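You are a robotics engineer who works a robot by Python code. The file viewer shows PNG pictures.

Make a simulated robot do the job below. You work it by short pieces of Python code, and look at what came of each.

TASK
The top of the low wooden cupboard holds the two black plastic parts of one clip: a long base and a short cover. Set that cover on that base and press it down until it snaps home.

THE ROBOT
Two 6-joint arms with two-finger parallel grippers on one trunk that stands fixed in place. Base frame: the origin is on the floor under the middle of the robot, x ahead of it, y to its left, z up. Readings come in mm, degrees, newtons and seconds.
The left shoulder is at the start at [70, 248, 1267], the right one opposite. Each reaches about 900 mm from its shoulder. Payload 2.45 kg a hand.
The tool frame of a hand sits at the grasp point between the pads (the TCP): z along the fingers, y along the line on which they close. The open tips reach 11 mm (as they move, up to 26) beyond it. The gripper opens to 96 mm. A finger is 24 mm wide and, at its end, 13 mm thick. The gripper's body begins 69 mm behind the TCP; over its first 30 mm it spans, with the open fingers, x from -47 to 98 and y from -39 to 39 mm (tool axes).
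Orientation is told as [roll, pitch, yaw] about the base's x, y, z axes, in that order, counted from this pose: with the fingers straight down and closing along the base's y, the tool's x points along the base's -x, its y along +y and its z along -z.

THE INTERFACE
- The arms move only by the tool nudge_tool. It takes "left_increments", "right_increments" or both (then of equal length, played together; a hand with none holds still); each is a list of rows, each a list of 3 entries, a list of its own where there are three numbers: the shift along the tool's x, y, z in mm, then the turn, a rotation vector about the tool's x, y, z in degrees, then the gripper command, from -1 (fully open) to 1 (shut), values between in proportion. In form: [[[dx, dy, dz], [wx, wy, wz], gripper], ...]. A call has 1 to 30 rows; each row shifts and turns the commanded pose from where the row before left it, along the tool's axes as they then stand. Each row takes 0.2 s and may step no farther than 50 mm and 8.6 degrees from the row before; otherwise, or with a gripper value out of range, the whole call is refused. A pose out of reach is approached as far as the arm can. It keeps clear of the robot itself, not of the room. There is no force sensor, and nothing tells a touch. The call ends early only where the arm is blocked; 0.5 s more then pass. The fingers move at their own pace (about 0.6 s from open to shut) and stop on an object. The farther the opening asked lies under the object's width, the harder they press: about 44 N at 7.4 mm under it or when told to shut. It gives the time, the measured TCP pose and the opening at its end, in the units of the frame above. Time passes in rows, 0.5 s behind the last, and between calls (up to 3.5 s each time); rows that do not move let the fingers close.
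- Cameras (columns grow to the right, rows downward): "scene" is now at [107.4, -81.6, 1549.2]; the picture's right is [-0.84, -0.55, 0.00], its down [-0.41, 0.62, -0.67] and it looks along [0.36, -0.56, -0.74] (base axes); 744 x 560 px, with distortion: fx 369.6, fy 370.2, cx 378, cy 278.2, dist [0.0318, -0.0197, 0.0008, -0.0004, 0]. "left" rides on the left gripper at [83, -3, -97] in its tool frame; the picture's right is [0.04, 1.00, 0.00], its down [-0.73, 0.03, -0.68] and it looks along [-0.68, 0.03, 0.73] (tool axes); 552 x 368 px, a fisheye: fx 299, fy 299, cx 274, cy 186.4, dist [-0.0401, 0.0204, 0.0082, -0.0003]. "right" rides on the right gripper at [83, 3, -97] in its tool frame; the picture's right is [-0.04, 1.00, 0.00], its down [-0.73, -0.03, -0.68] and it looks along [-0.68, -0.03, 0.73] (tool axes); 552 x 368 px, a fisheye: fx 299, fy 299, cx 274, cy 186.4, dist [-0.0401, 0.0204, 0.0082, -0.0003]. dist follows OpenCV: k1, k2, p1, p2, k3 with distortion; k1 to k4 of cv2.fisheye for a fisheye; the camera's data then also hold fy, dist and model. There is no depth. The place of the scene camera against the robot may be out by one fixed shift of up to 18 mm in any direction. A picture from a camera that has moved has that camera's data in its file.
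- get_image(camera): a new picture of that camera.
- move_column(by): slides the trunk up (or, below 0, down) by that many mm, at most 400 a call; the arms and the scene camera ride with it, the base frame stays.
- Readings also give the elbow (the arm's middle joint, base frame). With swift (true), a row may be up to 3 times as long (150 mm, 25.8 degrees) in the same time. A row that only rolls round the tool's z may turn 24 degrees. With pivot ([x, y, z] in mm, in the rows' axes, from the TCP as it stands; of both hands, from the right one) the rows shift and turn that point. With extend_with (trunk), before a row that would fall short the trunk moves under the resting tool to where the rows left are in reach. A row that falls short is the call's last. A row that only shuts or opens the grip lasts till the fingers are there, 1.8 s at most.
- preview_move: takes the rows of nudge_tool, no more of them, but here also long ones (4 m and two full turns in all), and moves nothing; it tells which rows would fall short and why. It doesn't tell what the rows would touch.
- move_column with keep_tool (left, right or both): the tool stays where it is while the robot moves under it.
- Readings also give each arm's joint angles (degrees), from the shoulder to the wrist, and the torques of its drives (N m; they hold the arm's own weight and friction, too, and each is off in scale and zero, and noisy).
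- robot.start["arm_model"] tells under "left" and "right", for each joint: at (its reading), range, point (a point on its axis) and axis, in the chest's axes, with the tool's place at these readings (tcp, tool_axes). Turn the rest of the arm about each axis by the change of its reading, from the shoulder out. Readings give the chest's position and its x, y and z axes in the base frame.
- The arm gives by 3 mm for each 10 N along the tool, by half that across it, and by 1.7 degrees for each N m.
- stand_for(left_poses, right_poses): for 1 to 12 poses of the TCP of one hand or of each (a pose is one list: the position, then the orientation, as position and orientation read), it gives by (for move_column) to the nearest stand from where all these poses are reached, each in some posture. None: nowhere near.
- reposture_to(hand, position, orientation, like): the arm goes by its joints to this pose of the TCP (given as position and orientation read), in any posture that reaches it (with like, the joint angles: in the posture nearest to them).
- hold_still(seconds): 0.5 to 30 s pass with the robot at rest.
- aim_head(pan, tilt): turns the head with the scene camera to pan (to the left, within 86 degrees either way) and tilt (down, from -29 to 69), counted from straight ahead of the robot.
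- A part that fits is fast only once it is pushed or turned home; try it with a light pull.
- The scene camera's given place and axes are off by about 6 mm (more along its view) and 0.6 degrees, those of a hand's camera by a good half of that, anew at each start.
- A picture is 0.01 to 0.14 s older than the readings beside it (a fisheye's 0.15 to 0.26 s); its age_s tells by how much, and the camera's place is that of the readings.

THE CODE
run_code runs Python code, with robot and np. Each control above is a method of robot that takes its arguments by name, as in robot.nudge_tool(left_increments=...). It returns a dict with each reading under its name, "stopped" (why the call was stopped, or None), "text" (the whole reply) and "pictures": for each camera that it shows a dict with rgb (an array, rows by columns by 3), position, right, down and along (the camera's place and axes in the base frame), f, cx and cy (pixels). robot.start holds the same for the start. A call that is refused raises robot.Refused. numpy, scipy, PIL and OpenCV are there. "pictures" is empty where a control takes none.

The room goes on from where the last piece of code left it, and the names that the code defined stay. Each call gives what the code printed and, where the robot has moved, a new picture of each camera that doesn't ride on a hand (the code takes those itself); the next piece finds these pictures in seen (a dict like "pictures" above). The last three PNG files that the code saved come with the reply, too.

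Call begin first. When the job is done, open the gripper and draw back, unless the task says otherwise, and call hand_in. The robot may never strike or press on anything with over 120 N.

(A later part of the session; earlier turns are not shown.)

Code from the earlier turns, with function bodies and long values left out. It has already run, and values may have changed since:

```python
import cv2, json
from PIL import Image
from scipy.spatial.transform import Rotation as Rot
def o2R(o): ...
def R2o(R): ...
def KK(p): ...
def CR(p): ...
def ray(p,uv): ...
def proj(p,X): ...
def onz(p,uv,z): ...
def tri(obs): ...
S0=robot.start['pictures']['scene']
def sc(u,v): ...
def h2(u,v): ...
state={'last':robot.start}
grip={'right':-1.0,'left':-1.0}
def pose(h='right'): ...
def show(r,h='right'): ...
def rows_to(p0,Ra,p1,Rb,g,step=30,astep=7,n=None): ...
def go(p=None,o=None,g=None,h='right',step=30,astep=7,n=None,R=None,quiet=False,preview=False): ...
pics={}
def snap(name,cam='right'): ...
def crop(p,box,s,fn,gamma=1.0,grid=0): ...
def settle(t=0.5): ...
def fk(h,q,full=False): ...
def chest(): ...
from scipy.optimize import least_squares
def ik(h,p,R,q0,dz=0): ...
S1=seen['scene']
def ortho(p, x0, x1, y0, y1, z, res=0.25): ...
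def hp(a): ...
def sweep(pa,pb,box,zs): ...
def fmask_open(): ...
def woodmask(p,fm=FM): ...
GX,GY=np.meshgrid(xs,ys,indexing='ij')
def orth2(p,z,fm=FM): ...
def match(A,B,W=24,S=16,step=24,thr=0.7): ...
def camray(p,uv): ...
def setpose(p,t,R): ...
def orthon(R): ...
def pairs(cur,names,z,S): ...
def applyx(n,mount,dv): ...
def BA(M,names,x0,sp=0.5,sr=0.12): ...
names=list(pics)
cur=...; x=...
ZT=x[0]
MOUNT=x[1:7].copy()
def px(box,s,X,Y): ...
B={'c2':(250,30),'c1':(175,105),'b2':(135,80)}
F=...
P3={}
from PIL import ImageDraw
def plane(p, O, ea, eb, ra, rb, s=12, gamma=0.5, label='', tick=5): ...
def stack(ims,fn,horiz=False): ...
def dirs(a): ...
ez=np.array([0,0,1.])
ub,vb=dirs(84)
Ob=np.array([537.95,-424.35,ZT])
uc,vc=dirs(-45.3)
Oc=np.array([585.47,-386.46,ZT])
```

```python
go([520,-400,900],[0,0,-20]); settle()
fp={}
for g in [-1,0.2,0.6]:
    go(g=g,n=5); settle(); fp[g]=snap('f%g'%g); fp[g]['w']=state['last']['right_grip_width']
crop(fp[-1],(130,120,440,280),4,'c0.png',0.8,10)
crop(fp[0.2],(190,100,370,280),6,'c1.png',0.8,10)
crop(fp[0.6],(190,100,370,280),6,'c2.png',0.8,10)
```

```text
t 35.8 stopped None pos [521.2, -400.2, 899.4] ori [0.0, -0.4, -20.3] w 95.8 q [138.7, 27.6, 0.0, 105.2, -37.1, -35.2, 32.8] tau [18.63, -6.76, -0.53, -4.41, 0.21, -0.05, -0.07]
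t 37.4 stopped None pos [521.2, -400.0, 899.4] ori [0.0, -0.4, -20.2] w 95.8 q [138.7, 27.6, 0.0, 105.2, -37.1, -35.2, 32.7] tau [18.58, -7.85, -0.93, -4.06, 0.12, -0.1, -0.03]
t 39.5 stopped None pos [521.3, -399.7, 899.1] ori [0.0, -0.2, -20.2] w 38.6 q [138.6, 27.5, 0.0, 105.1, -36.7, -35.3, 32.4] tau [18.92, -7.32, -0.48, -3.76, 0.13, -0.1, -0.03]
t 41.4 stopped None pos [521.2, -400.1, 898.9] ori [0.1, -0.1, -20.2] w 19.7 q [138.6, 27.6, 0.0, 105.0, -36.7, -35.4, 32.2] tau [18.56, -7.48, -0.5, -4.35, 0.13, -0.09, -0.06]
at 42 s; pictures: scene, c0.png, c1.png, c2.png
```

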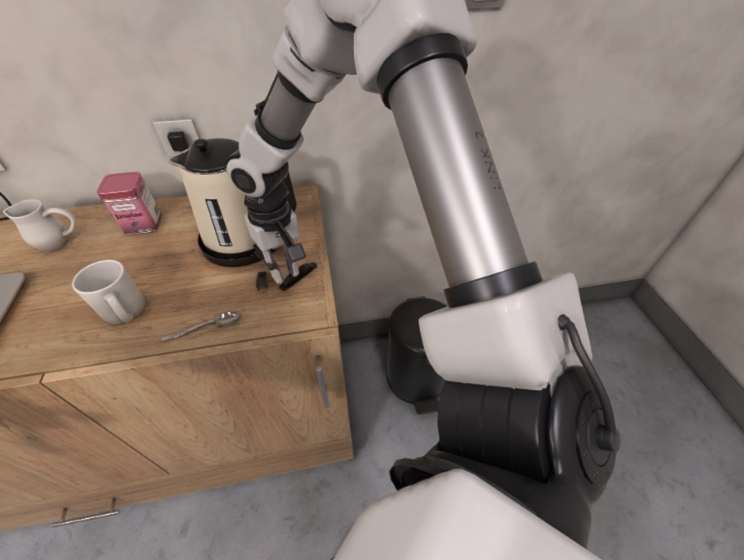

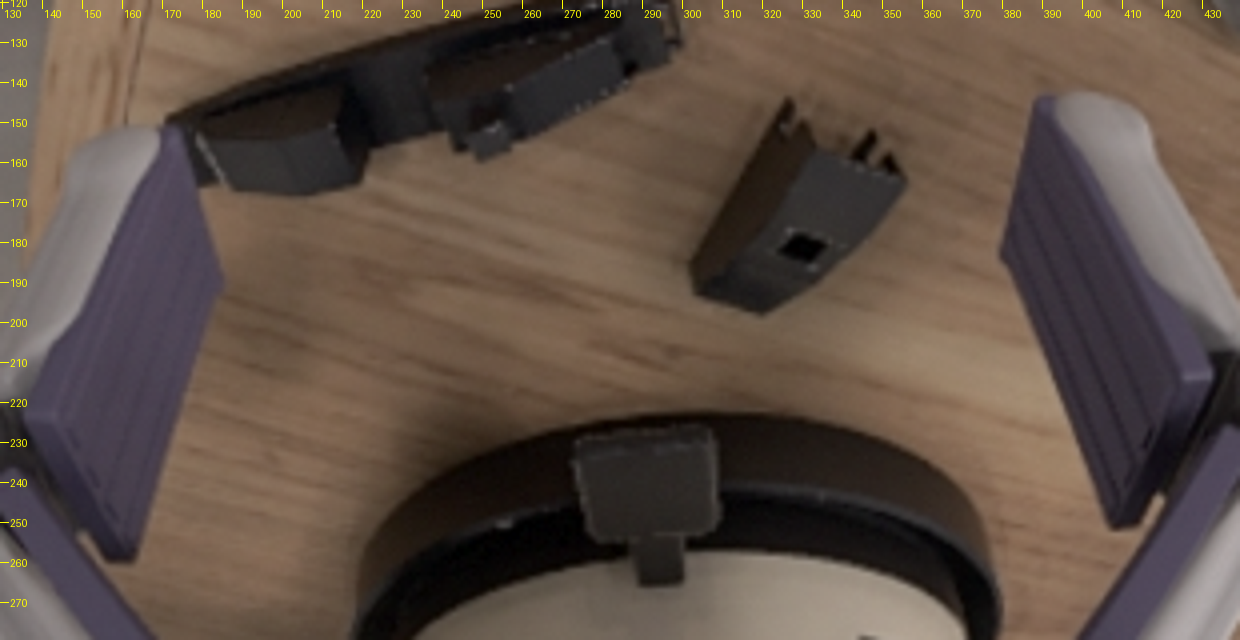

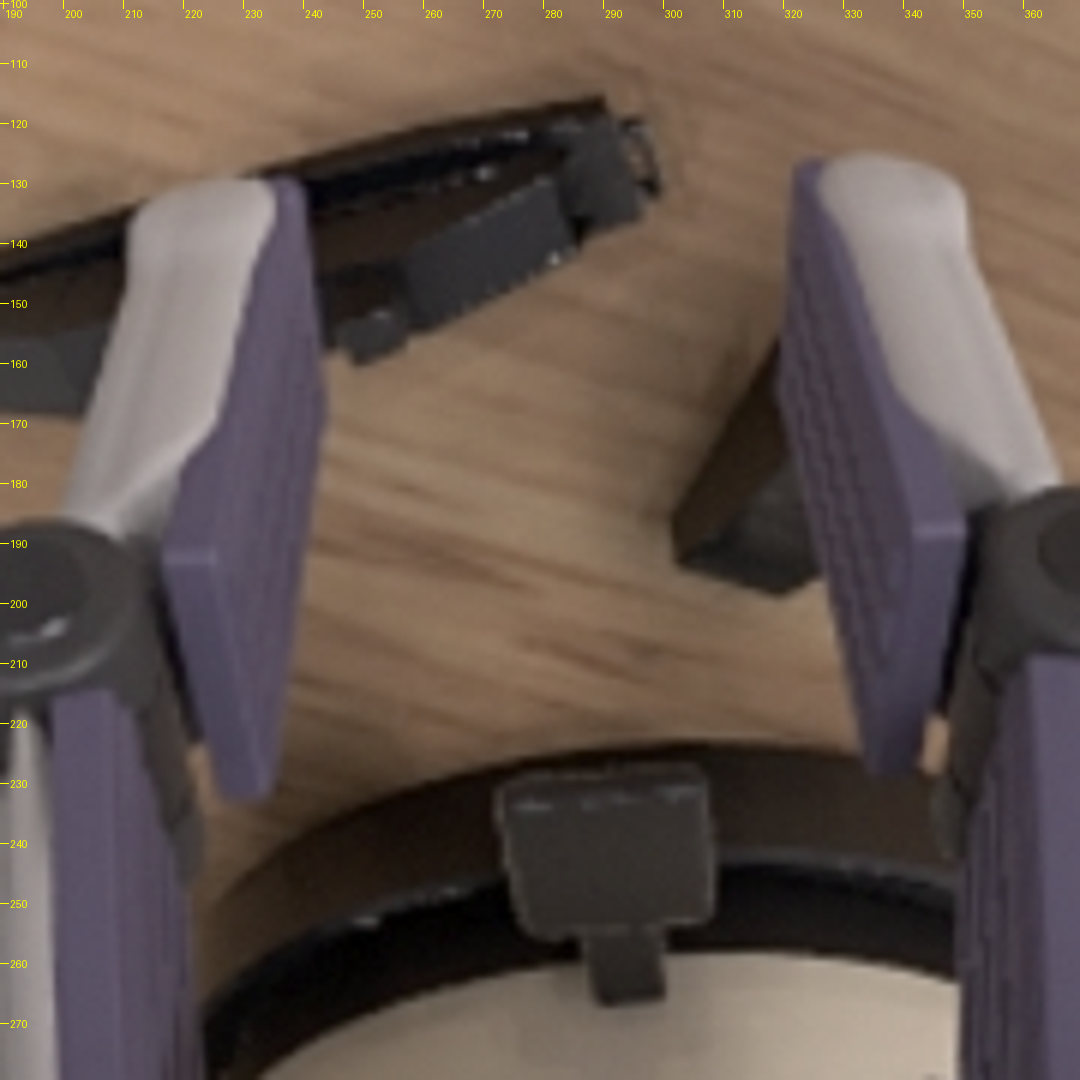

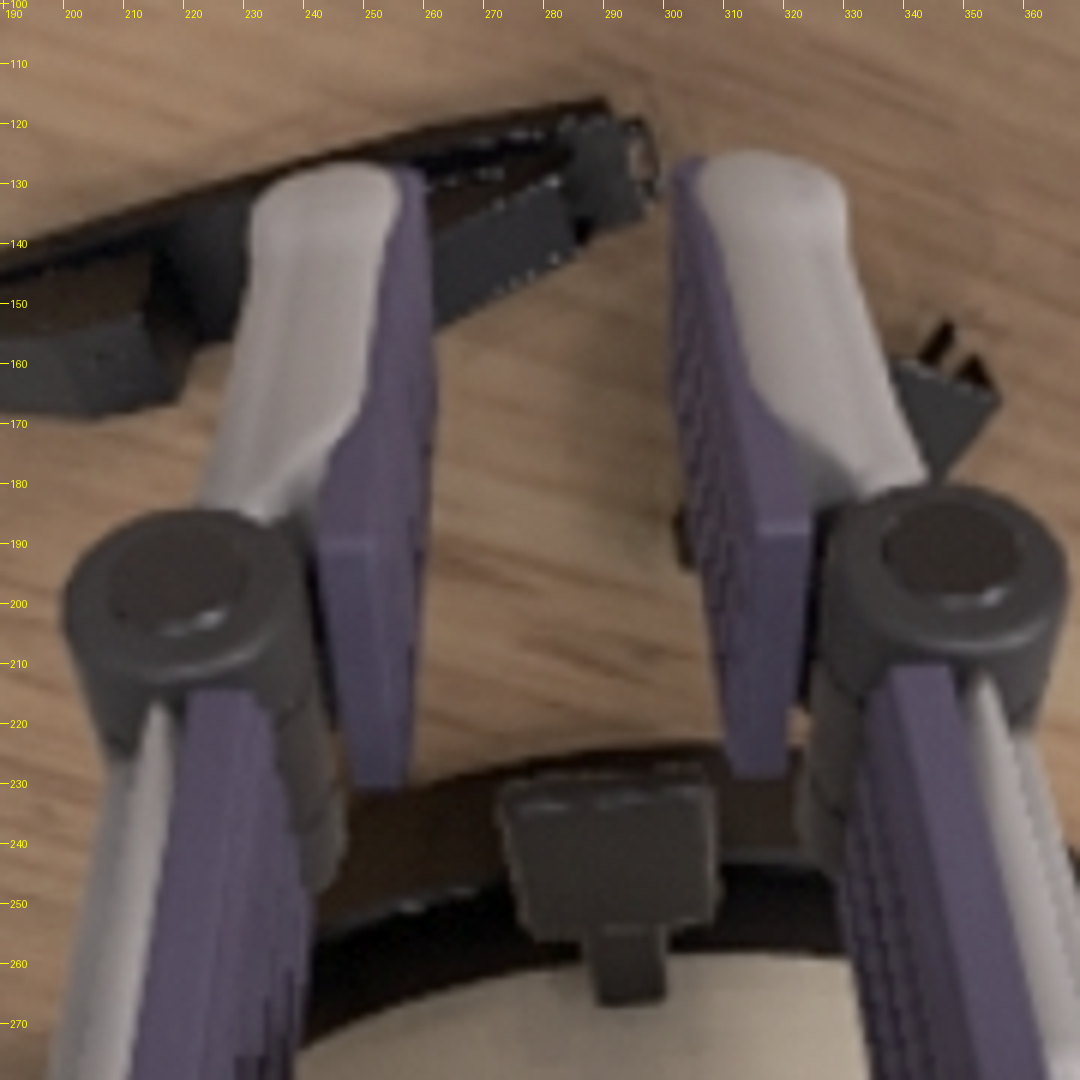

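```python
Tn=np.mean([p['tcp'][1].T@(p['position']-p['tcp'][0]) for p in pics.values()],0)
Rn=orthon(np.mean([p['tcp'][1].T@CR(p) for p in pics.values()],0))
Tc=Tn+Rn@MOUNT[:3];Rc=Rn@Rot.from_rotvec(MOUNT[3:],degrees=True).as_matrix()
print(Tn,Tc,Rc.T)
ptool=setpose(pics['b2'],Tc,Rc)
def pairpt(uvl,uvr,w):
    a=ray(ptool,uvl);b=ray(ptool,uvr)
    s=np.linalg.lstsq(np.c_[-a,b],np.array([0,w,0.]),rcond=None)[0]
    A=Tc+s[0]*a;Bq=Tc+s[1]*b;return (A+Bq)/2,Bq-A
for box,s,w,L in [((130,120),4,95.8,[((180,126),(1035,97)),((224,283),(1000,255)),((133,562),(1112,530)),((55,418),(1182,375))]),
  ((190,100),6,38.6,[((302,180),(796,162)),((328,412),(777,388)),((268,797),(868,774)),((215,556),(916,532))]),
  ((190,100),6,19.7,[((421,170),(675,159)),((439,402),(669,390)),((407,788),(729,777)),((373,541),(758,529))])]:
    for l,r in L: print(w,*pairpt(px(box,s,*l),px(box,s,*r),w))
```

```text
[ 84.07   4.13 -97.9 ] [ 85.34   0.78 -97.63] [[-0.05  1.   -0.01]
 [-0.74 -0.04 -0.68]
 [-0.68 -0.03  0.74]]
95.8 [12.41  1.31  7.33] [-0.51 95.8  -0.35]
95.8 [-10.8    1.08   6.48] [-0.26 95.8  -0.24]
95.8 [ -7.33   1.05 -37.26] [-0.3  95.8  -0.46]
95.8 [ 14.51   1.19 -36.93] [-0.07 95.8  -0.08]
38.6 [12.62  1.44 21.73] [-0.13 38.6  -0.08]
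38.6 [-10.5    0.96  21.84] [ 0.4  38.59  0.32]
38.6 [ -3.82   0.95 -25.88] [-0.01 38.6  -0.02]
38.6 [ 18.51   1.31 -26.91] [-0.15 38.6  -0.15]
19.7 [13.11  1.37 21.63] [ 0.05 19.7   0.03]
19.7 [-10.34   1.1   22.11] [ 0.18 19.7   0.15]
19.7 [  0.1    0.94 -28.65] [-0.06 19.7  -0.07]
19.7 [ 22.95   1.28 -30.92] [-0.12 19.7  -0.12]
at 42 s; pictures: none, as the robot has not moved
```

```python
def h2(u,v): return np.array(((u+.5)/2-.5,(v+.5)/2-.5))
# foot of the kettle's plinth
pts=[onz(cur['b2'],h2(*uv),ZT) for uv in [(380,449),(450,437),(560,453),(620,487)]]+[onz(cur['c2'],h2(*uv),ZT) for uv in [(880,230),(950,162),(1040,134)]]+[onz(cur['d2'],h2(*uv),ZT) for uv in [(110,270),(200,296),(270,345)]]
pts=np.array(pts);s=least_squares(lambda c:np.hypot(pts[:,0]-c[0],pts[:,1]-c[1])-c[2],[715,-450,85]);print(s.x,s.fun);KC=s.x
print('switch',tri([(cur['b2'],h2(478,445)),(cur['c1'],h2(580,487)),(cur['d3'],h2(552,526))]),tri([(cur['b2'],h2(559,455)),(cur['c1'],h2(644,456)),(cur['d1'],h2(479,462))]))
# body: distance of silhouette rays from the axis
for n,uvs in [('d2',[(290,595),(265,670),(248,730)]),('c3',[(870,600),(905,660),(935,730)]),('c2',[(905,540),(960,650),(1000,725)]),('d1',[(130,520),(100,640),(85,730)]),('c1',[(890,560),(905,640),(913,720)])]:
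    for uv in uvs:
        d=ray(cur[n],h2(*uv));o=cur[n]['position'];t=((KC[:2]-o[:2])@d[:2])/(d[:2]@d[:2]);X=o+t*d
        print(n,round(np.hypot(*(X[:2]-KC[:2])),1),round(X[2]))
print('lid',tri([(S0,(100+500/4,170+160/4)),(S1,(200,144))]))
print('handle',tri([(S0,(100+770/4,170+205/4)),(seen['scene'],(280,163))]))
```

```text
[ 724.6  -456.67   88.98] [-2.05 -0.67 -0.35 -1.79  2.01  2.24 -0.71  1.07  0.67 -0.41]
switch (array([ 599.84, -436.33,  858.67]), [array([1.1, 1. ]), array([-0.7, -1.7]), array([-1.2,  0.8])]) (array([ 605.92, -412.31,  858.55]), [array([-0.5,  1.1]), array([0.4, 0.2]), array([ 0.8, -1.3])])
d2 76.0 880
d2 72.7 915
d2 70.9 941
c3 71.8 889
c3 64.5 920
c3 60.0 953
c2 80.2 887
c2 75.1 935
c2 70.2 965
d1 78.7 874
d1 71.9 927
d1 66.6 962
c1 77.9 871
c1 73.5 909
c1 67.9 944
lid (array([ 731.81, -439.59, 1053.29]), [array([-0.,  0.]), array([-0.,  0.])])
handle (array([ 643.08, -538.91,  994.84]), [array([-0.1,  0. ]), array([ 0.1, -0. ])])
at 42 s; pictures: none, as the robot has not moved
```

```python
acc=np.zeros(GX.shape,np.float32);ws=np.zeros(GX.shape,np.float32)
for n in names:
    a,m=orth2(cur[n],ZT);c=cur[n]['position'];d=np.sqrt((GX-c[0])**2+(GY-c[1])**2+(ZT-c[2])**2)
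    w=cv2.GaussianBlur(cv2.erode(m.astype(np.float32),np.ones((5,5))),(0,0),3)*m*(150/d)**4
    acc+=a*w;ws+=w
MOS=((acc/(ws+1e-6)).astype(np.float32),ws>0.05)
Image.fromarray(np.clip(128+MOS[0]*1500,0,255).astype(np.uint8)).save('c1.png')
def locate(p,mount=None,verbose=True,fm=None):
    mount=MOUNT if mount is None else mount
    R0_=orthon(CR(p));t0=p['position']+R0_@mount[:3];R0_=R0_@Rot.from_rotvec(mount[3:],degrees=True).as_matrix()
    t,R=t0,R0_;dv=np.zeros(6)
    for S in [14,4,3]:
        q=setpose(p,t,R);m=match(MOS,orth2(q,ZT,fm),W=16,S=S,step=12,thr=0.7)
        if len(m)<8: print('few matches',len(m)); return q
        Pa=np.array([k[0] for k in m]);Pb=np.array([np.r_[k[1],ZT] for k in m]);Wt=np.array([k[2] for k in m]);db=(Pb-t)@R
        def f(dv):
            tt=t0+dv[:3];RR=Rot.from_rotvec(dv[3:],degrees=True).as_matrix()@R0_;w=db@RR.T
            e=np.einsum('nij,nj->ni',Wt,tt[:2]+w[:,:2]*((ZT-tt[2])/w[:,2])[:,None]-Pa).ravel()/0.05
            return np.r_[e/np.sqrt(1+(e/1.5)**2)*.5,dv/[2,2,2,.4,.4,.4]]
        s=least_squares(f,dv);dv=s.x;t=t0+dv[:3];R=Rot.from_rotvec(dv[3:],degrees=True).as_matrix()@R0_
    if verbose: print('locate n',len(m),'dv',dv,'sd',np.sqrt(np.diag(np.linalg.inv(s.jac.T@s.jac))))
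    return setpose(p,t,R)
def tcp_of(q):
    R=CR(q)@Rc.T;return q['position']-R@Tc,R
def look(name,verbose=True):
    p=snap(name);q=locate(p,verbose=verbose);cur[name]=q;P,R=tcp_of(q)
    print(name,'tcp',P,R2o(R));return q
for g in fp: q=locate(fp[g]);P,R=tcp_of(q);print(P,R2o(R))
PADC=np.array([1.2,1.2,0])
Rg=o2R([0,0,-45.3]);Pg=Oc-2.5*uc-Rg@PADC;Pg[2]=850;print(Pg)
go(Pg+[-10,10,45],R=Rg,g=0.38);settle();q=look('g0')
crop(q,(0,0,552,368),2,'c0.png',0.6)
```

```text
locate n 384 dv [ 0.1   0.41  0.44  0.12  0.05 -0.03] sd [0.07 0.06 0.07 0.02 0.02 0.01]
[ 520.98 -399.95  899.02] [  0.01  -0.39 -20.23]
locate n 372 dv [ 0.25 -1.19 -0.92  0.07 -0.06  0.07] sd [0.06 0.07 0.07 0.02 0.02 0.01]
[ 521.04 -399.63  898.64] [  0.09  -0.24 -20.23]
locate n 384 dv [ 0.28 -1.14 -0.85  0.07 -0.04  0.07] sd [0.06 0.06 0.07 0.02 0.02 0.01]
[ 521.03 -399.98  898.56] [  0.11  -0.14 -20.22]
[ 583.7  -386.38  850.  ]
t 43.3 stopped None pos [573.2, -375.3, 895.7] ori [-0.4, -0.1, -45.3] w 29.8 q [132.2, 19.1, 0.0, 94.4, -21.4, -38.0, 48.0] tau [21.65, -5.11, -0.57, -4.8, 0.12, -0.04, -0.08]
locate n 445 dv [ 0.77  0.1   1.13  0.11 -0.05  0.07] sd [0.07 0.08 0.05 0.02 0.02 0.01]
g0 tcp [ 573.19 -375.66  895.56] [ -0.17  -0.01 -45.18]
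at 44 s; pictures: scene, c1.png, c0.png
```

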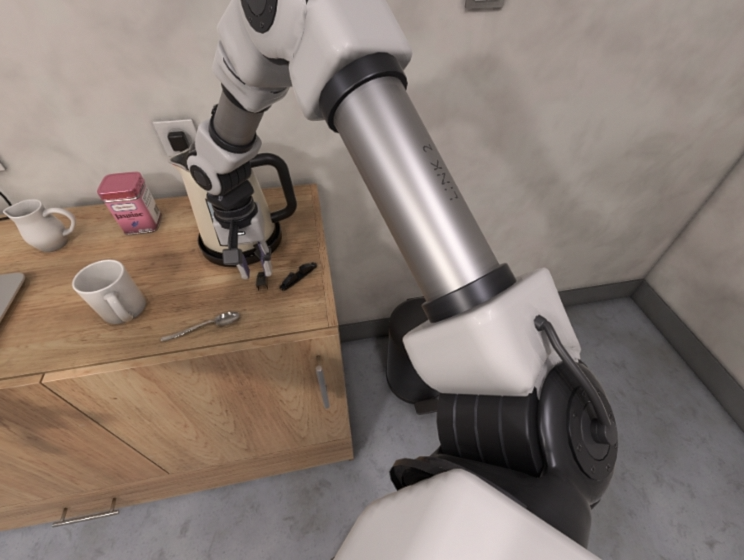

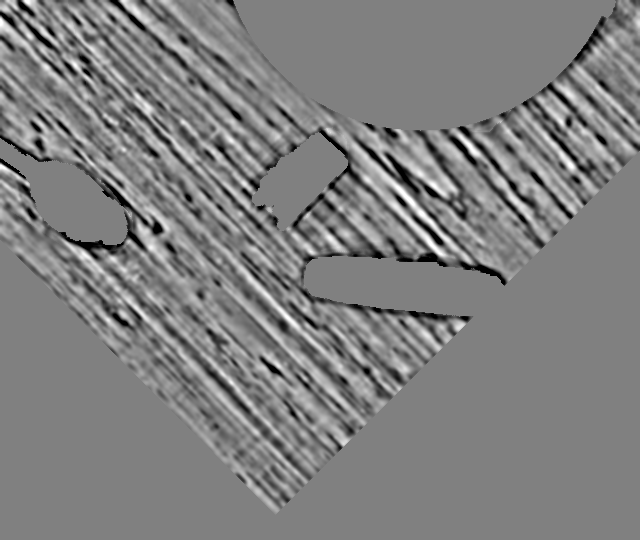

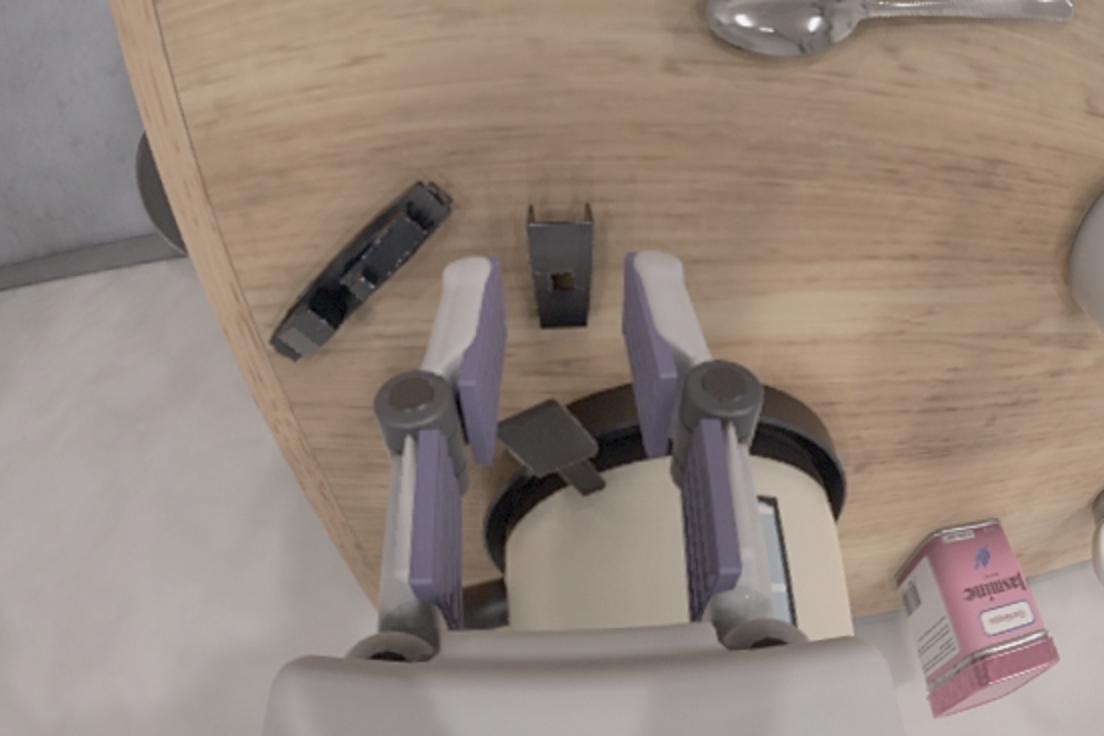

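```python
go(Pg+[0,0,22],R=Rg,step=12);settle();q=look('g1')
go(Pg+[0,0,6],R=Rg,step=6);settle();q=look('g2')
crop(cur['g1'],(190,80,370,240),6,'c0.png',0.55,10)
crop(q,(0,0,552,368),2,'c1.png',0.6)
```

```text
t 44.8 stopped None pos [583.0, -385.8, 871.3] ori [0.2, 0.1, -45.2] w 29.8 q [128.4, 20.2, 0.0, 91.1, -20.4, -36.9, 45.6] tau [22.33, -4.61, -0.65, -4.23, 0.08, -0.03, 0.0]
locate n 437 dv [ 0.15  0.66  0.68  0.13  0.04 -0.09] sd [0.06 0.03 0.04 0.01 0.02 0.01]
g1 tcp [ 582.65 -386.63  872.14] [  0.33   0.08 -45.22]
t 46.4 stopped None pos [585.1, -387.4, 856.0] ori [-0.2, -0.1, -45.2] w 29.8 q [126.4, 19.8, 0.0, 90.5, -20.4, -35.6, 45.8] tau [21.84, -4.6, -0.65, -4.83, 0.18, 0.01, -0.04]
locate n 438 dv [-0.82 -1.19  1.48  0.17 -0.05  0.02] sd [0.04 0.03 0.03 0.01 0.02 0.01]
g2 tcp [ 583.38 -387.08  856.44] [ -0.04   0.03 -45.22]
at 47 s; pictures: scene, c0.png, c1.png
```

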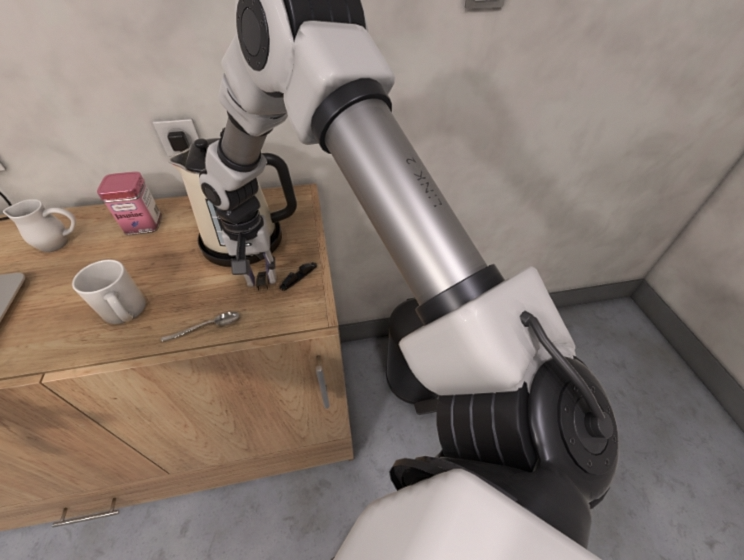

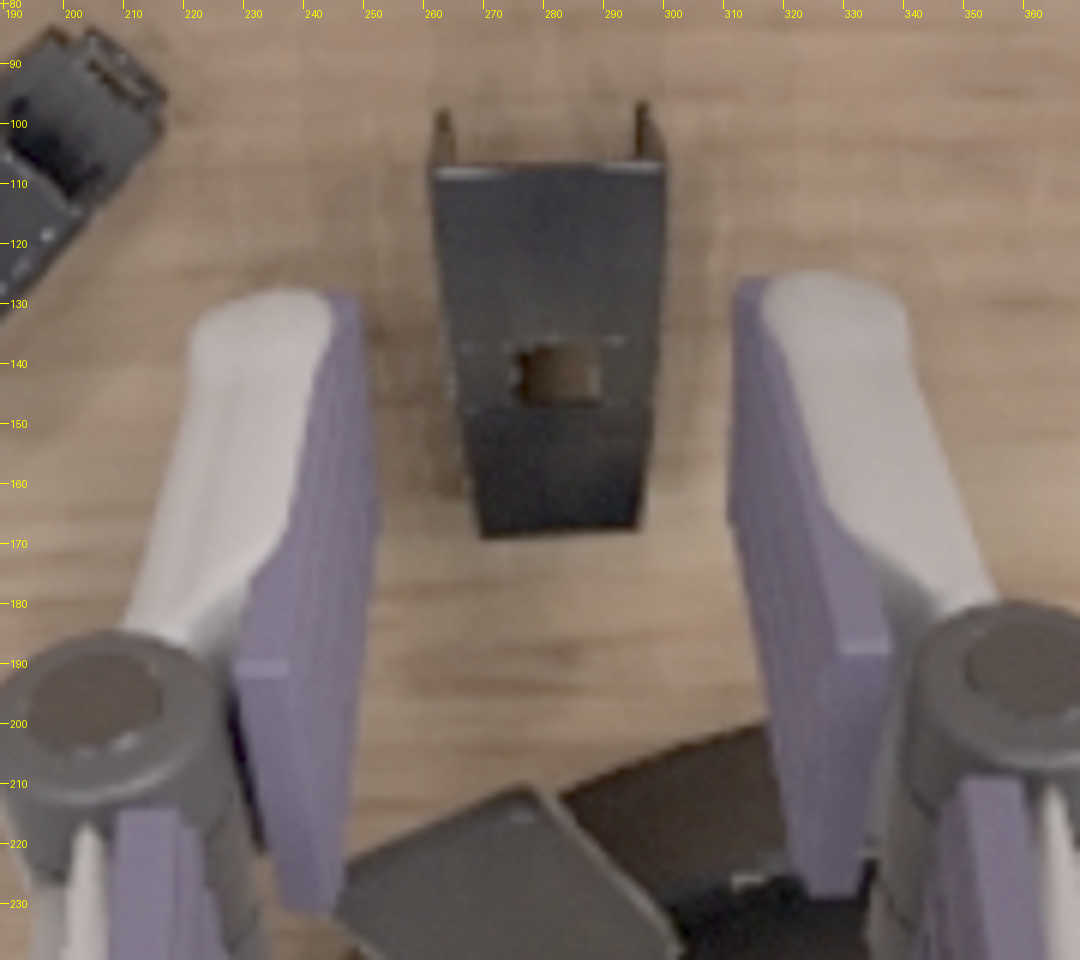

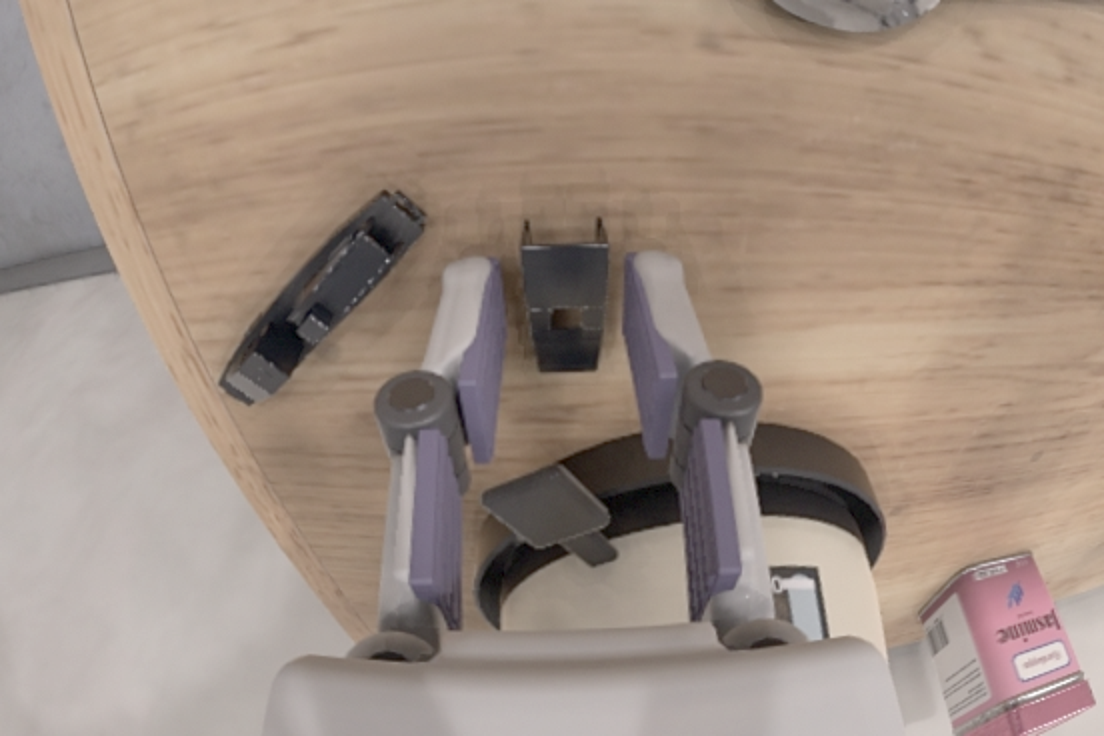

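```python
def gridims(ims,nc,fn): return stack([stack(ims[i:i+nc],None,True) for i in range(0,len(ims),nc)],fn)
# hole plane is inclined about 10.5 deg
ui=uc*np.cos(np.radians(10.5))-ez*np.sin(np.radians(10.5))
gridims([plane(cur[n],Oc+ez*18.8,ui,vc,(-7,7),(-11,11),22,label=n,tick=2) for n in ['g0','g1','g2','c2','c1','b2','d1','d2']],4,'c0.png')
gridims([plane(cur[n],Ob+ez*26.6,ub,vb,(-7,7),(-7,7),22,label=n,tick=2) for n in ['g0','g1','g2','c2','c1','c3','b1','b2','d1','d2','d3','a3']],4,'c1.png')
```

```text
at 47 s; pictures: c0.png, c1.png
```

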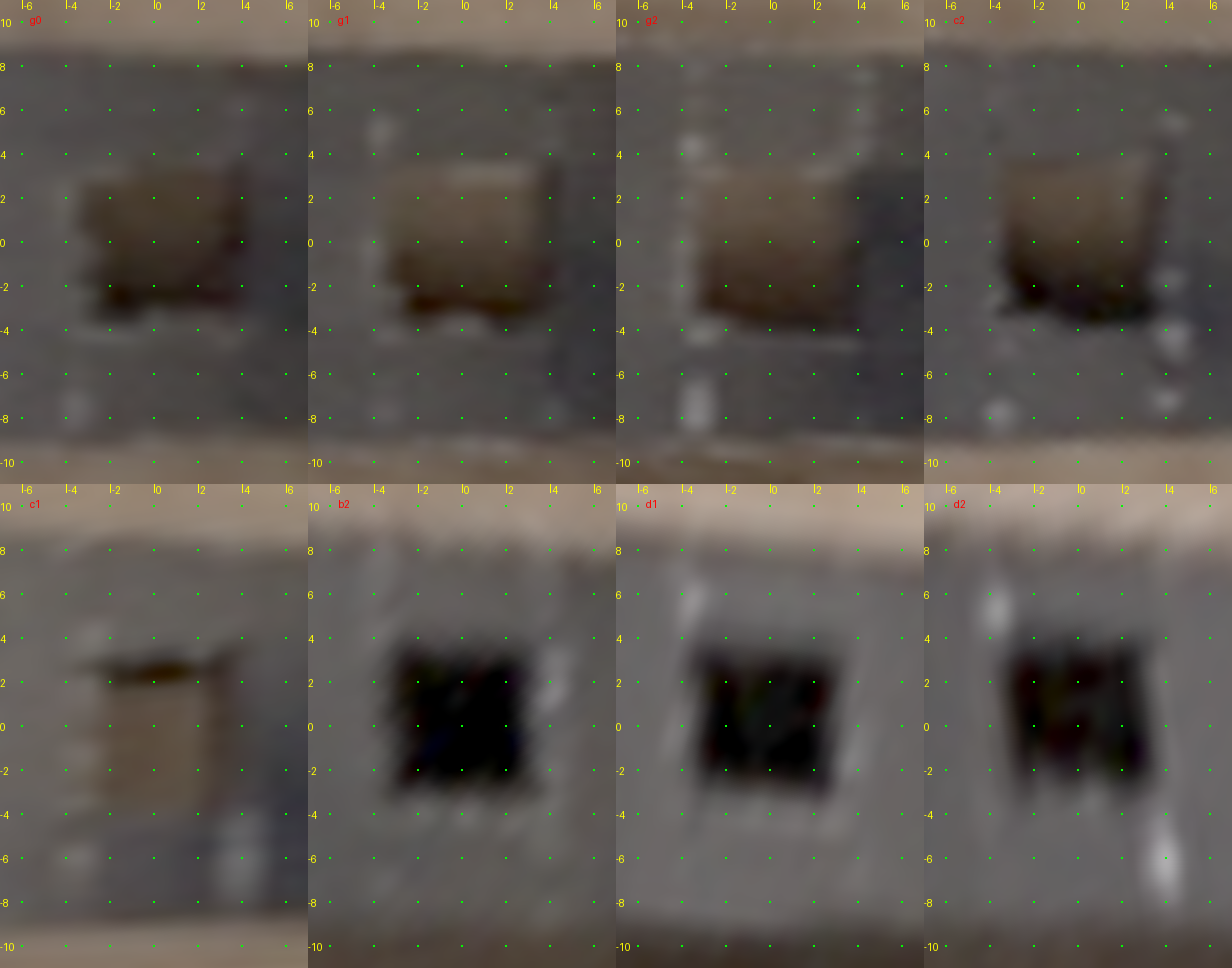

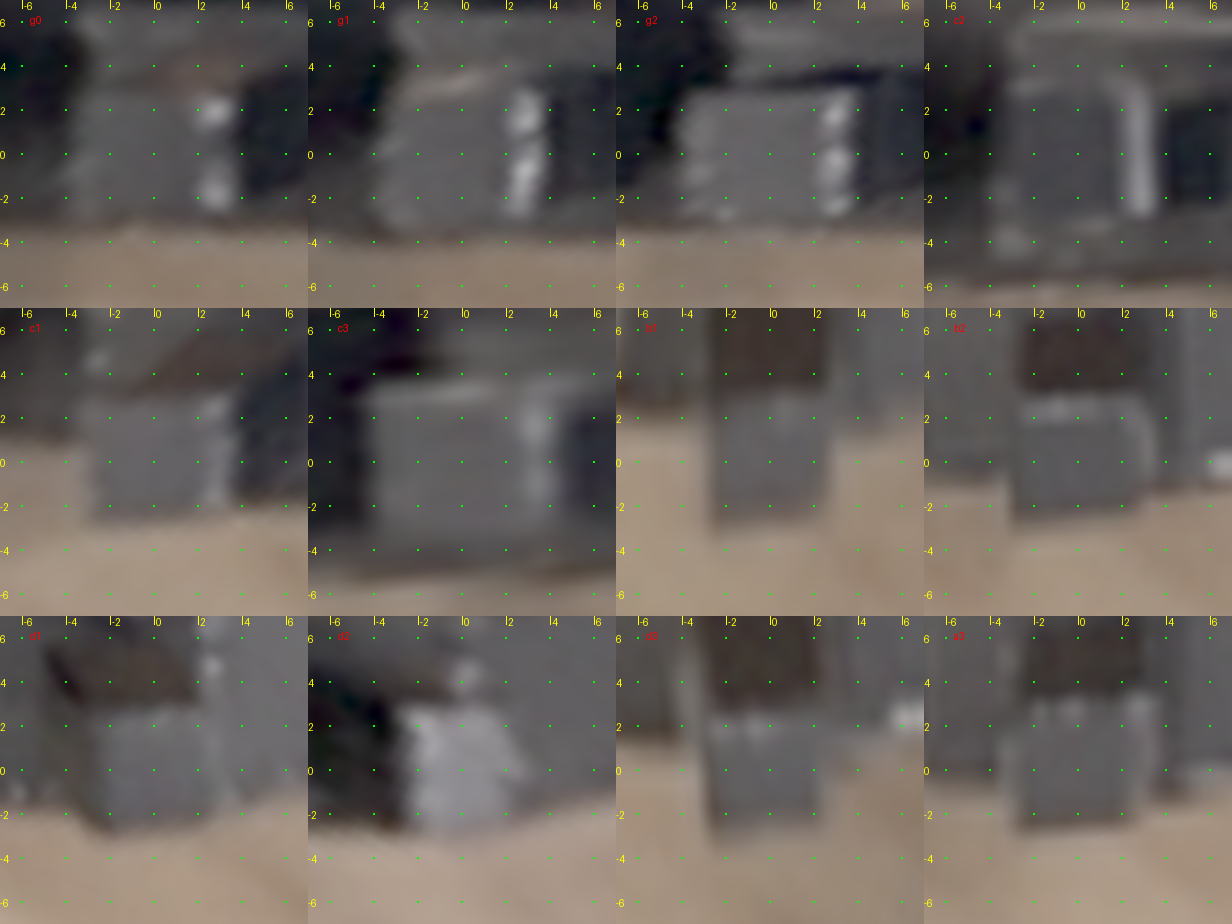

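```python
def rel(dp=(0,0,0),dw=(0,0,0),g=None,n=2,R=None,tail=0,h='right'):
    # shift dp and turn dw (deg) in base axes
    R=pose(h)[1] if R is None else R
    if g is not None: grip[h]=g
    rows=rows_to(np.zeros(3),R,np.array(dp,float),Rot.from_rotvec(dw,degrees=True).as_matrix()@R,grip[h],n=n)+[[[0,0,0],[0,0,0],grip[h]]]*tail
    r=robot.nudge_tool(**{h+'_increments':rows});state['last']=r;show(r,h);return r
P,R=tcp_of(cur['g2']);d=Pg-P;print(d)
rel(d,n=3,tail=2);q=look('g3');print(tcp_of(q)[0]-Pg)
crop(q,(190,80,370,240),6,'c0.png',0.55,10)
```

```text
[ 0.33  0.7  -6.44]
t 47.9 stopped None pos [583.1, -386.6, 850.1] ori [-0.1, 0.0, -45.2] w 29.8 q [125.5, 19.8, 0.0, 90.3, -20.2, -35.0, 45.6] tau [22.9, -5.0, -0.85, -4.21, 0.08, -0.05, -0.04]
locate n 439 dv [-0.71 -0.53  1.49  0.09  0.09 -0.04] sd [0.04 0.03 0.03 0.01 0.02 0.01]
g3 tcp [ 583.36 -387.44  849.78] [ -0.09   0.08 -45.23]
[-0.34 -1.06 -0.22]
at 48 s; pictures: scene, c0.png
```

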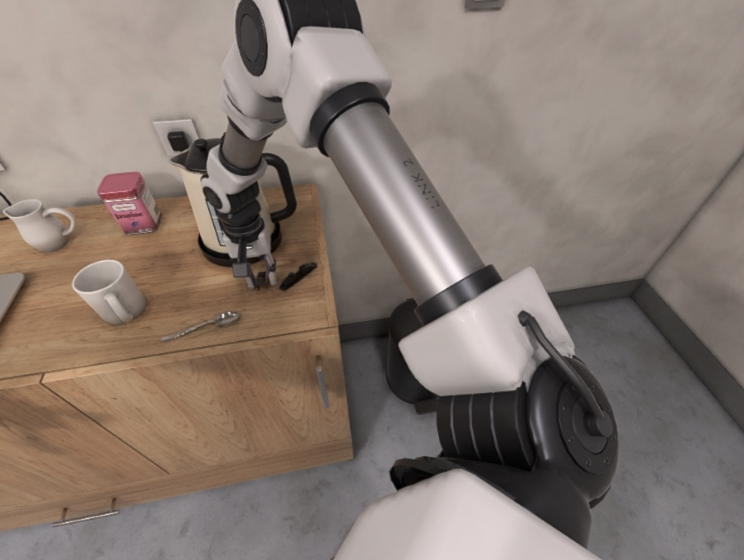

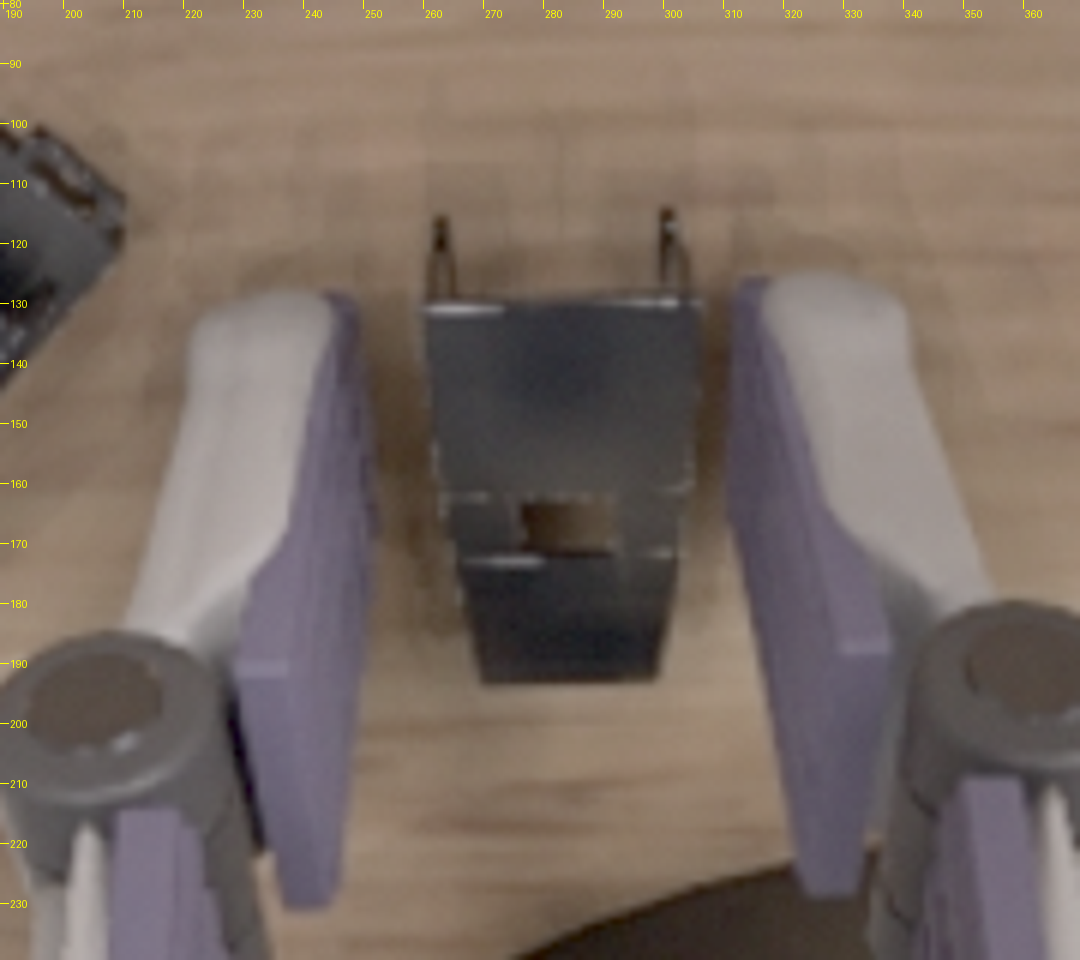

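```python
rel((0.3,1.0,0),n=1,tail=2);q=look('g4');print(tcp_of(q)[0]-Pg)
rel(g=0.55,n=3);
rel(g=0.73,n=4);q=look('g5');print(tcp_of(q)[0]-Pg)
crop(q,(190,80,370,240),6,'c0.png',0.55,10)
```

```text
t 48.6 stopped None pos [584.4, -385.7, 851.2] ori [-0.1, -0.1, -45.2] w 29.8 q [125.6, 19.7, 0.0, 90.4, -20.2, -35.0, 45.7] tau [22.28, -4.69, -0.72, -4.69, 0.16, -0.13, -0.04]
locate n 439 dv [-0.03 -2.01  0.62  0.1   0.01 -0.12] sd [0.04 0.03 0.03 0.01 0.02 0.01]
g4 tcp [ 583.76 -386.23  850.49] [ -0.07   0.03 -45.21]
[0.05 0.15 0.49]
t 50.0 stopped None pos [584.3, -386.0, 851.0] ori [-0.1, 0.0, -45.2] w 21.7 q [125.6, 19.7, 0.0, 90.3, -20.1, -35.1, 45.6] tau [22.27, -4.86, -0.76, -4.46, 0.1, -0.12, -0.01]
t 51.2 stopped None pos [584.6, -386.1, 851.1] ori [-0.1, 0.1, -45.2] w 19.1 q [125.5, 19.7, 0.0, 90.1, -19.9, -35.3, 45.3] tau [22.4, -4.21, -0.7, -4.38, 0.14, -0.18, -0.06]
locate n 482 dv [ 0.07 -0.57  1.28  0.03 -0.05 -0.06] sd [0.04 0.02 0.03 0.01 0.02 0.01]
g5 tcp [ 584.02 -386.4   850.4 ] [ -0.1    0.2  -45.19]
[ 0.32 -0.02  0.4 ]
at 51 s; pictures: scene, c0.png
```

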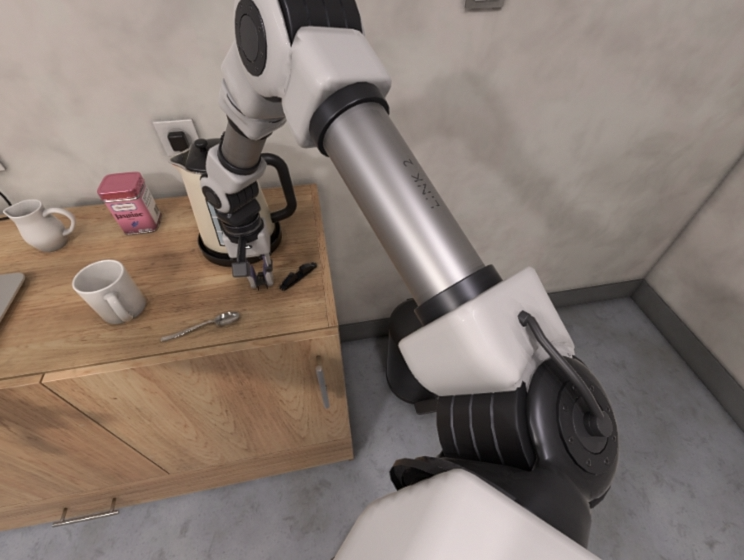

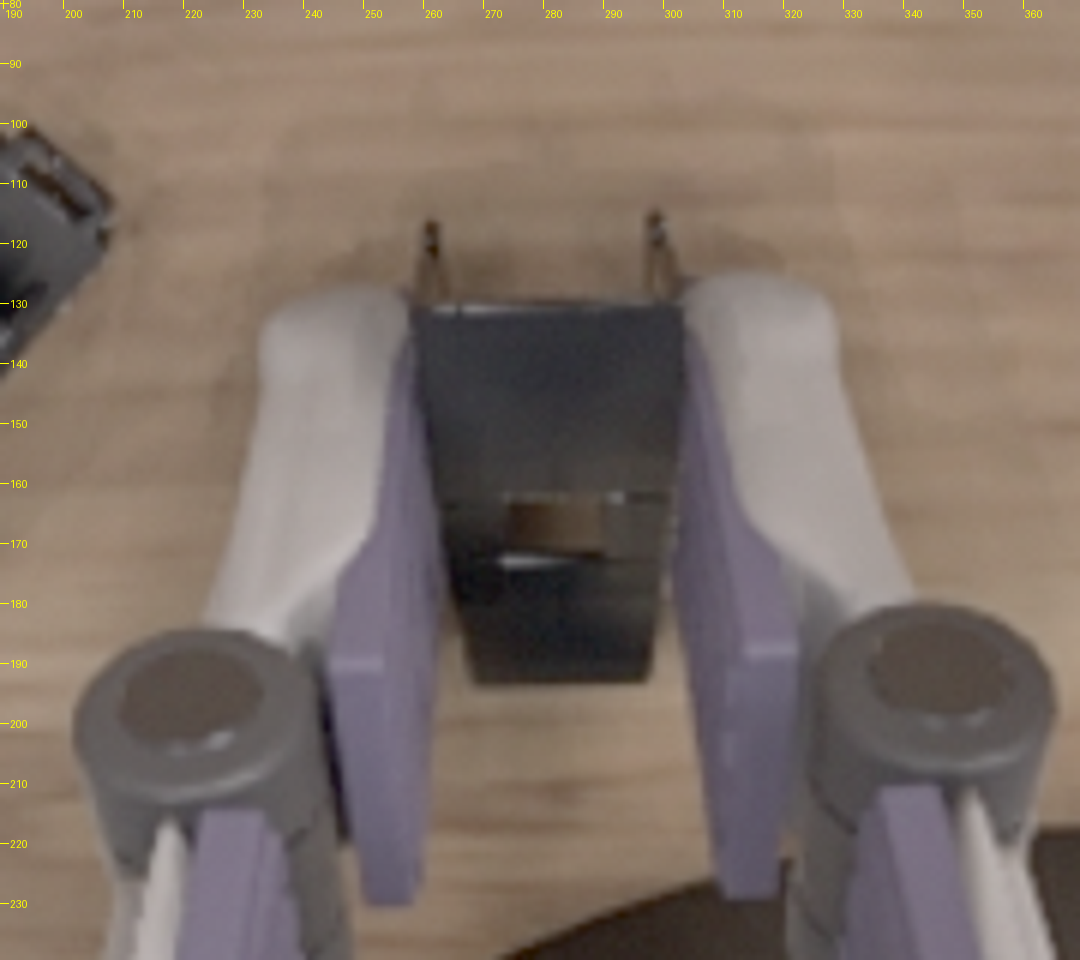

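```python
prof=[(-20.6,19.8,9.3),(-8,20.3,9.1),(0,18.8,8.85),(10,16,8.5),(25.7,9.3,7.9)]
def cover_edges():
    E=[]
    for s in(-1,1):
        for a,b in zip(prof[:-1],prof[1:]):E.append(((a[0],s*a[2],a[1]),(b[0],s*b[2],b[1])))
        E+= [((-17,s*9.2,0),(25.7,s*7.9,0)),((25.7,s*7.9,0),(25.7,s*7.9,9.3)),((-20.6,s*9.3,19.8),(-19,s*9.3,10)),((-17,s*9.2,0),(-17,s*9.2,3)),((-3.5,s*3.5,19.45),(3.5,s*3.5,18.15))]
    E+=[((-20.6,-9.3,19.8),(-20.6,9.3,19.8)),((25.7,-7.9,9.3),(25.7,7.9,9.3)),((-3.5,-3.5,19.45),(-3.5,3.5,19.45)),((3.5,-3.5,18.15),(3.5,3.5,18.15))]
    return np.array(E,float)
CE=cover_edges()
def base_edges():
    E=[];pl=[(-62.5,7.1),(-45,8.6),(-20,9.2),(10,8.6),(28.3,7)]
    for s in(-1,1):
        for a,b in zip(pl[:-1],pl[1:]):E+=[((a[0],s*a[1],5),(b[0],s*b[1],5))]
        E+=[((-3,s*3,26.9),(3,s*3,26.3))]
    E+=[((-62.5,-7.1,5),(-62.5,7.1,5)),((28.3,-7,5),(28.3,7,5)),((-3,-3,26.9),(-3,3,26.9)),((3,-3,26.3),(3,3,26.3)),((-25,-6.2,20),(-25,6.2,20))]
    return np.array(E,float)
BE=base_edges()
def overlay(q,box,s,items,fn=None,gamma=0.55):
    im=crop(q,box,s,None,gamma,10);d=ImageDraw.Draw(im)
    for E,(O,R),col in items:
        for a,b in E:
            X=O+(a+(b-a)*np.linspace(0,1,max(3,int(np.linalg.norm(b-a)*1.2)))[:,None])@R.T
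            for u,v in proj(q,X):
                X_,Y_=(u-box[0]+.5)*s-.5,(v-box[1]+.5)*s-.5;d.ellipse([X_-1,Y_-1,X_+1,Y_+1],fill=col)
    if fn:im.save(fn)
    return im
def Rz(a): return Rot.from_euler('z',a,degrees=True).as_matrix()
TC0=(Oc,Rz(-45.3));TB=(Ob,Rz(83.7))
rel((0,0,12),n=3,tail=1);q=look('h0')
rel((-14,14,33),n=4,tail=2);q=look('h1')
Pt,Rt=tcp_of(cur['g5']);HIN=(Rt.T@(TC0[0]-Pt),Rt.T@TC0[1]);print(HIN)
def covpose(q):
    P,R=tcp_of(q);return P+R@HIN[0],R@HIN[1]
bx=(245,105,320,205)
stack([overlay(cur[n],bx,8,[(CE,T,(255,0,0))]) for n,T in [('g4',TC0),('g5',TC0)]],'c0.png',True)
stack([overlay(cur[n],bx,8,[(CE,covpose(cur[n]),(255,0,0))]) for n in ['h0','h1']],'c1.png',True)
```

```text
t 52.2 stopped None pos [585.2, -386.7, 861.6] ori [-0.2, 0.2, -45.2] w 19.1 q [126.8, 19.8, 0.0, 90.3, -20.0, -36.5, 45.4] tau [22.69, -5.38, -0.57, -4.42, 0.26, -0.19, -0.07]
locate n 486 dv [ 0.47 -0.02 -1.17  0.09  0.05 -0.01] sd [0.05 0.03 0.03 0.01 0.02 0.01]
h0 tcp [ 584.16 -386.76  859.86] [ -0.08   0.26 -45.2 ]
t 53.4 stopped None pos [569.9, -369.9, 894.8] ori [-0.2, 0.2, -45.2] w 19.1 q [132.5, 18.9, 0.0, 95.3, -21.1, -37.5, 48.1] tau [20.83, -5.21, -0.73, -4.86, 0.26, -0.13, -0.07]
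locate n 480 dv [-1.11  0.66  0.13  0.07 -0.07  0.03] sd [0.06 0.05 0.05 0.01 0.02 0.01]
h1 tcp [ 569.46 -371.92  895.01] [ -0.08   0.09 -45.13]
(array([-1.17,  1.04, 28.48]), array([[-1., -0.,  0.],
       [-0.,  1., -0.],
       [-0., -0., -1.]]))
at 53 s; pictures: scene, c0.png, c1.png
```

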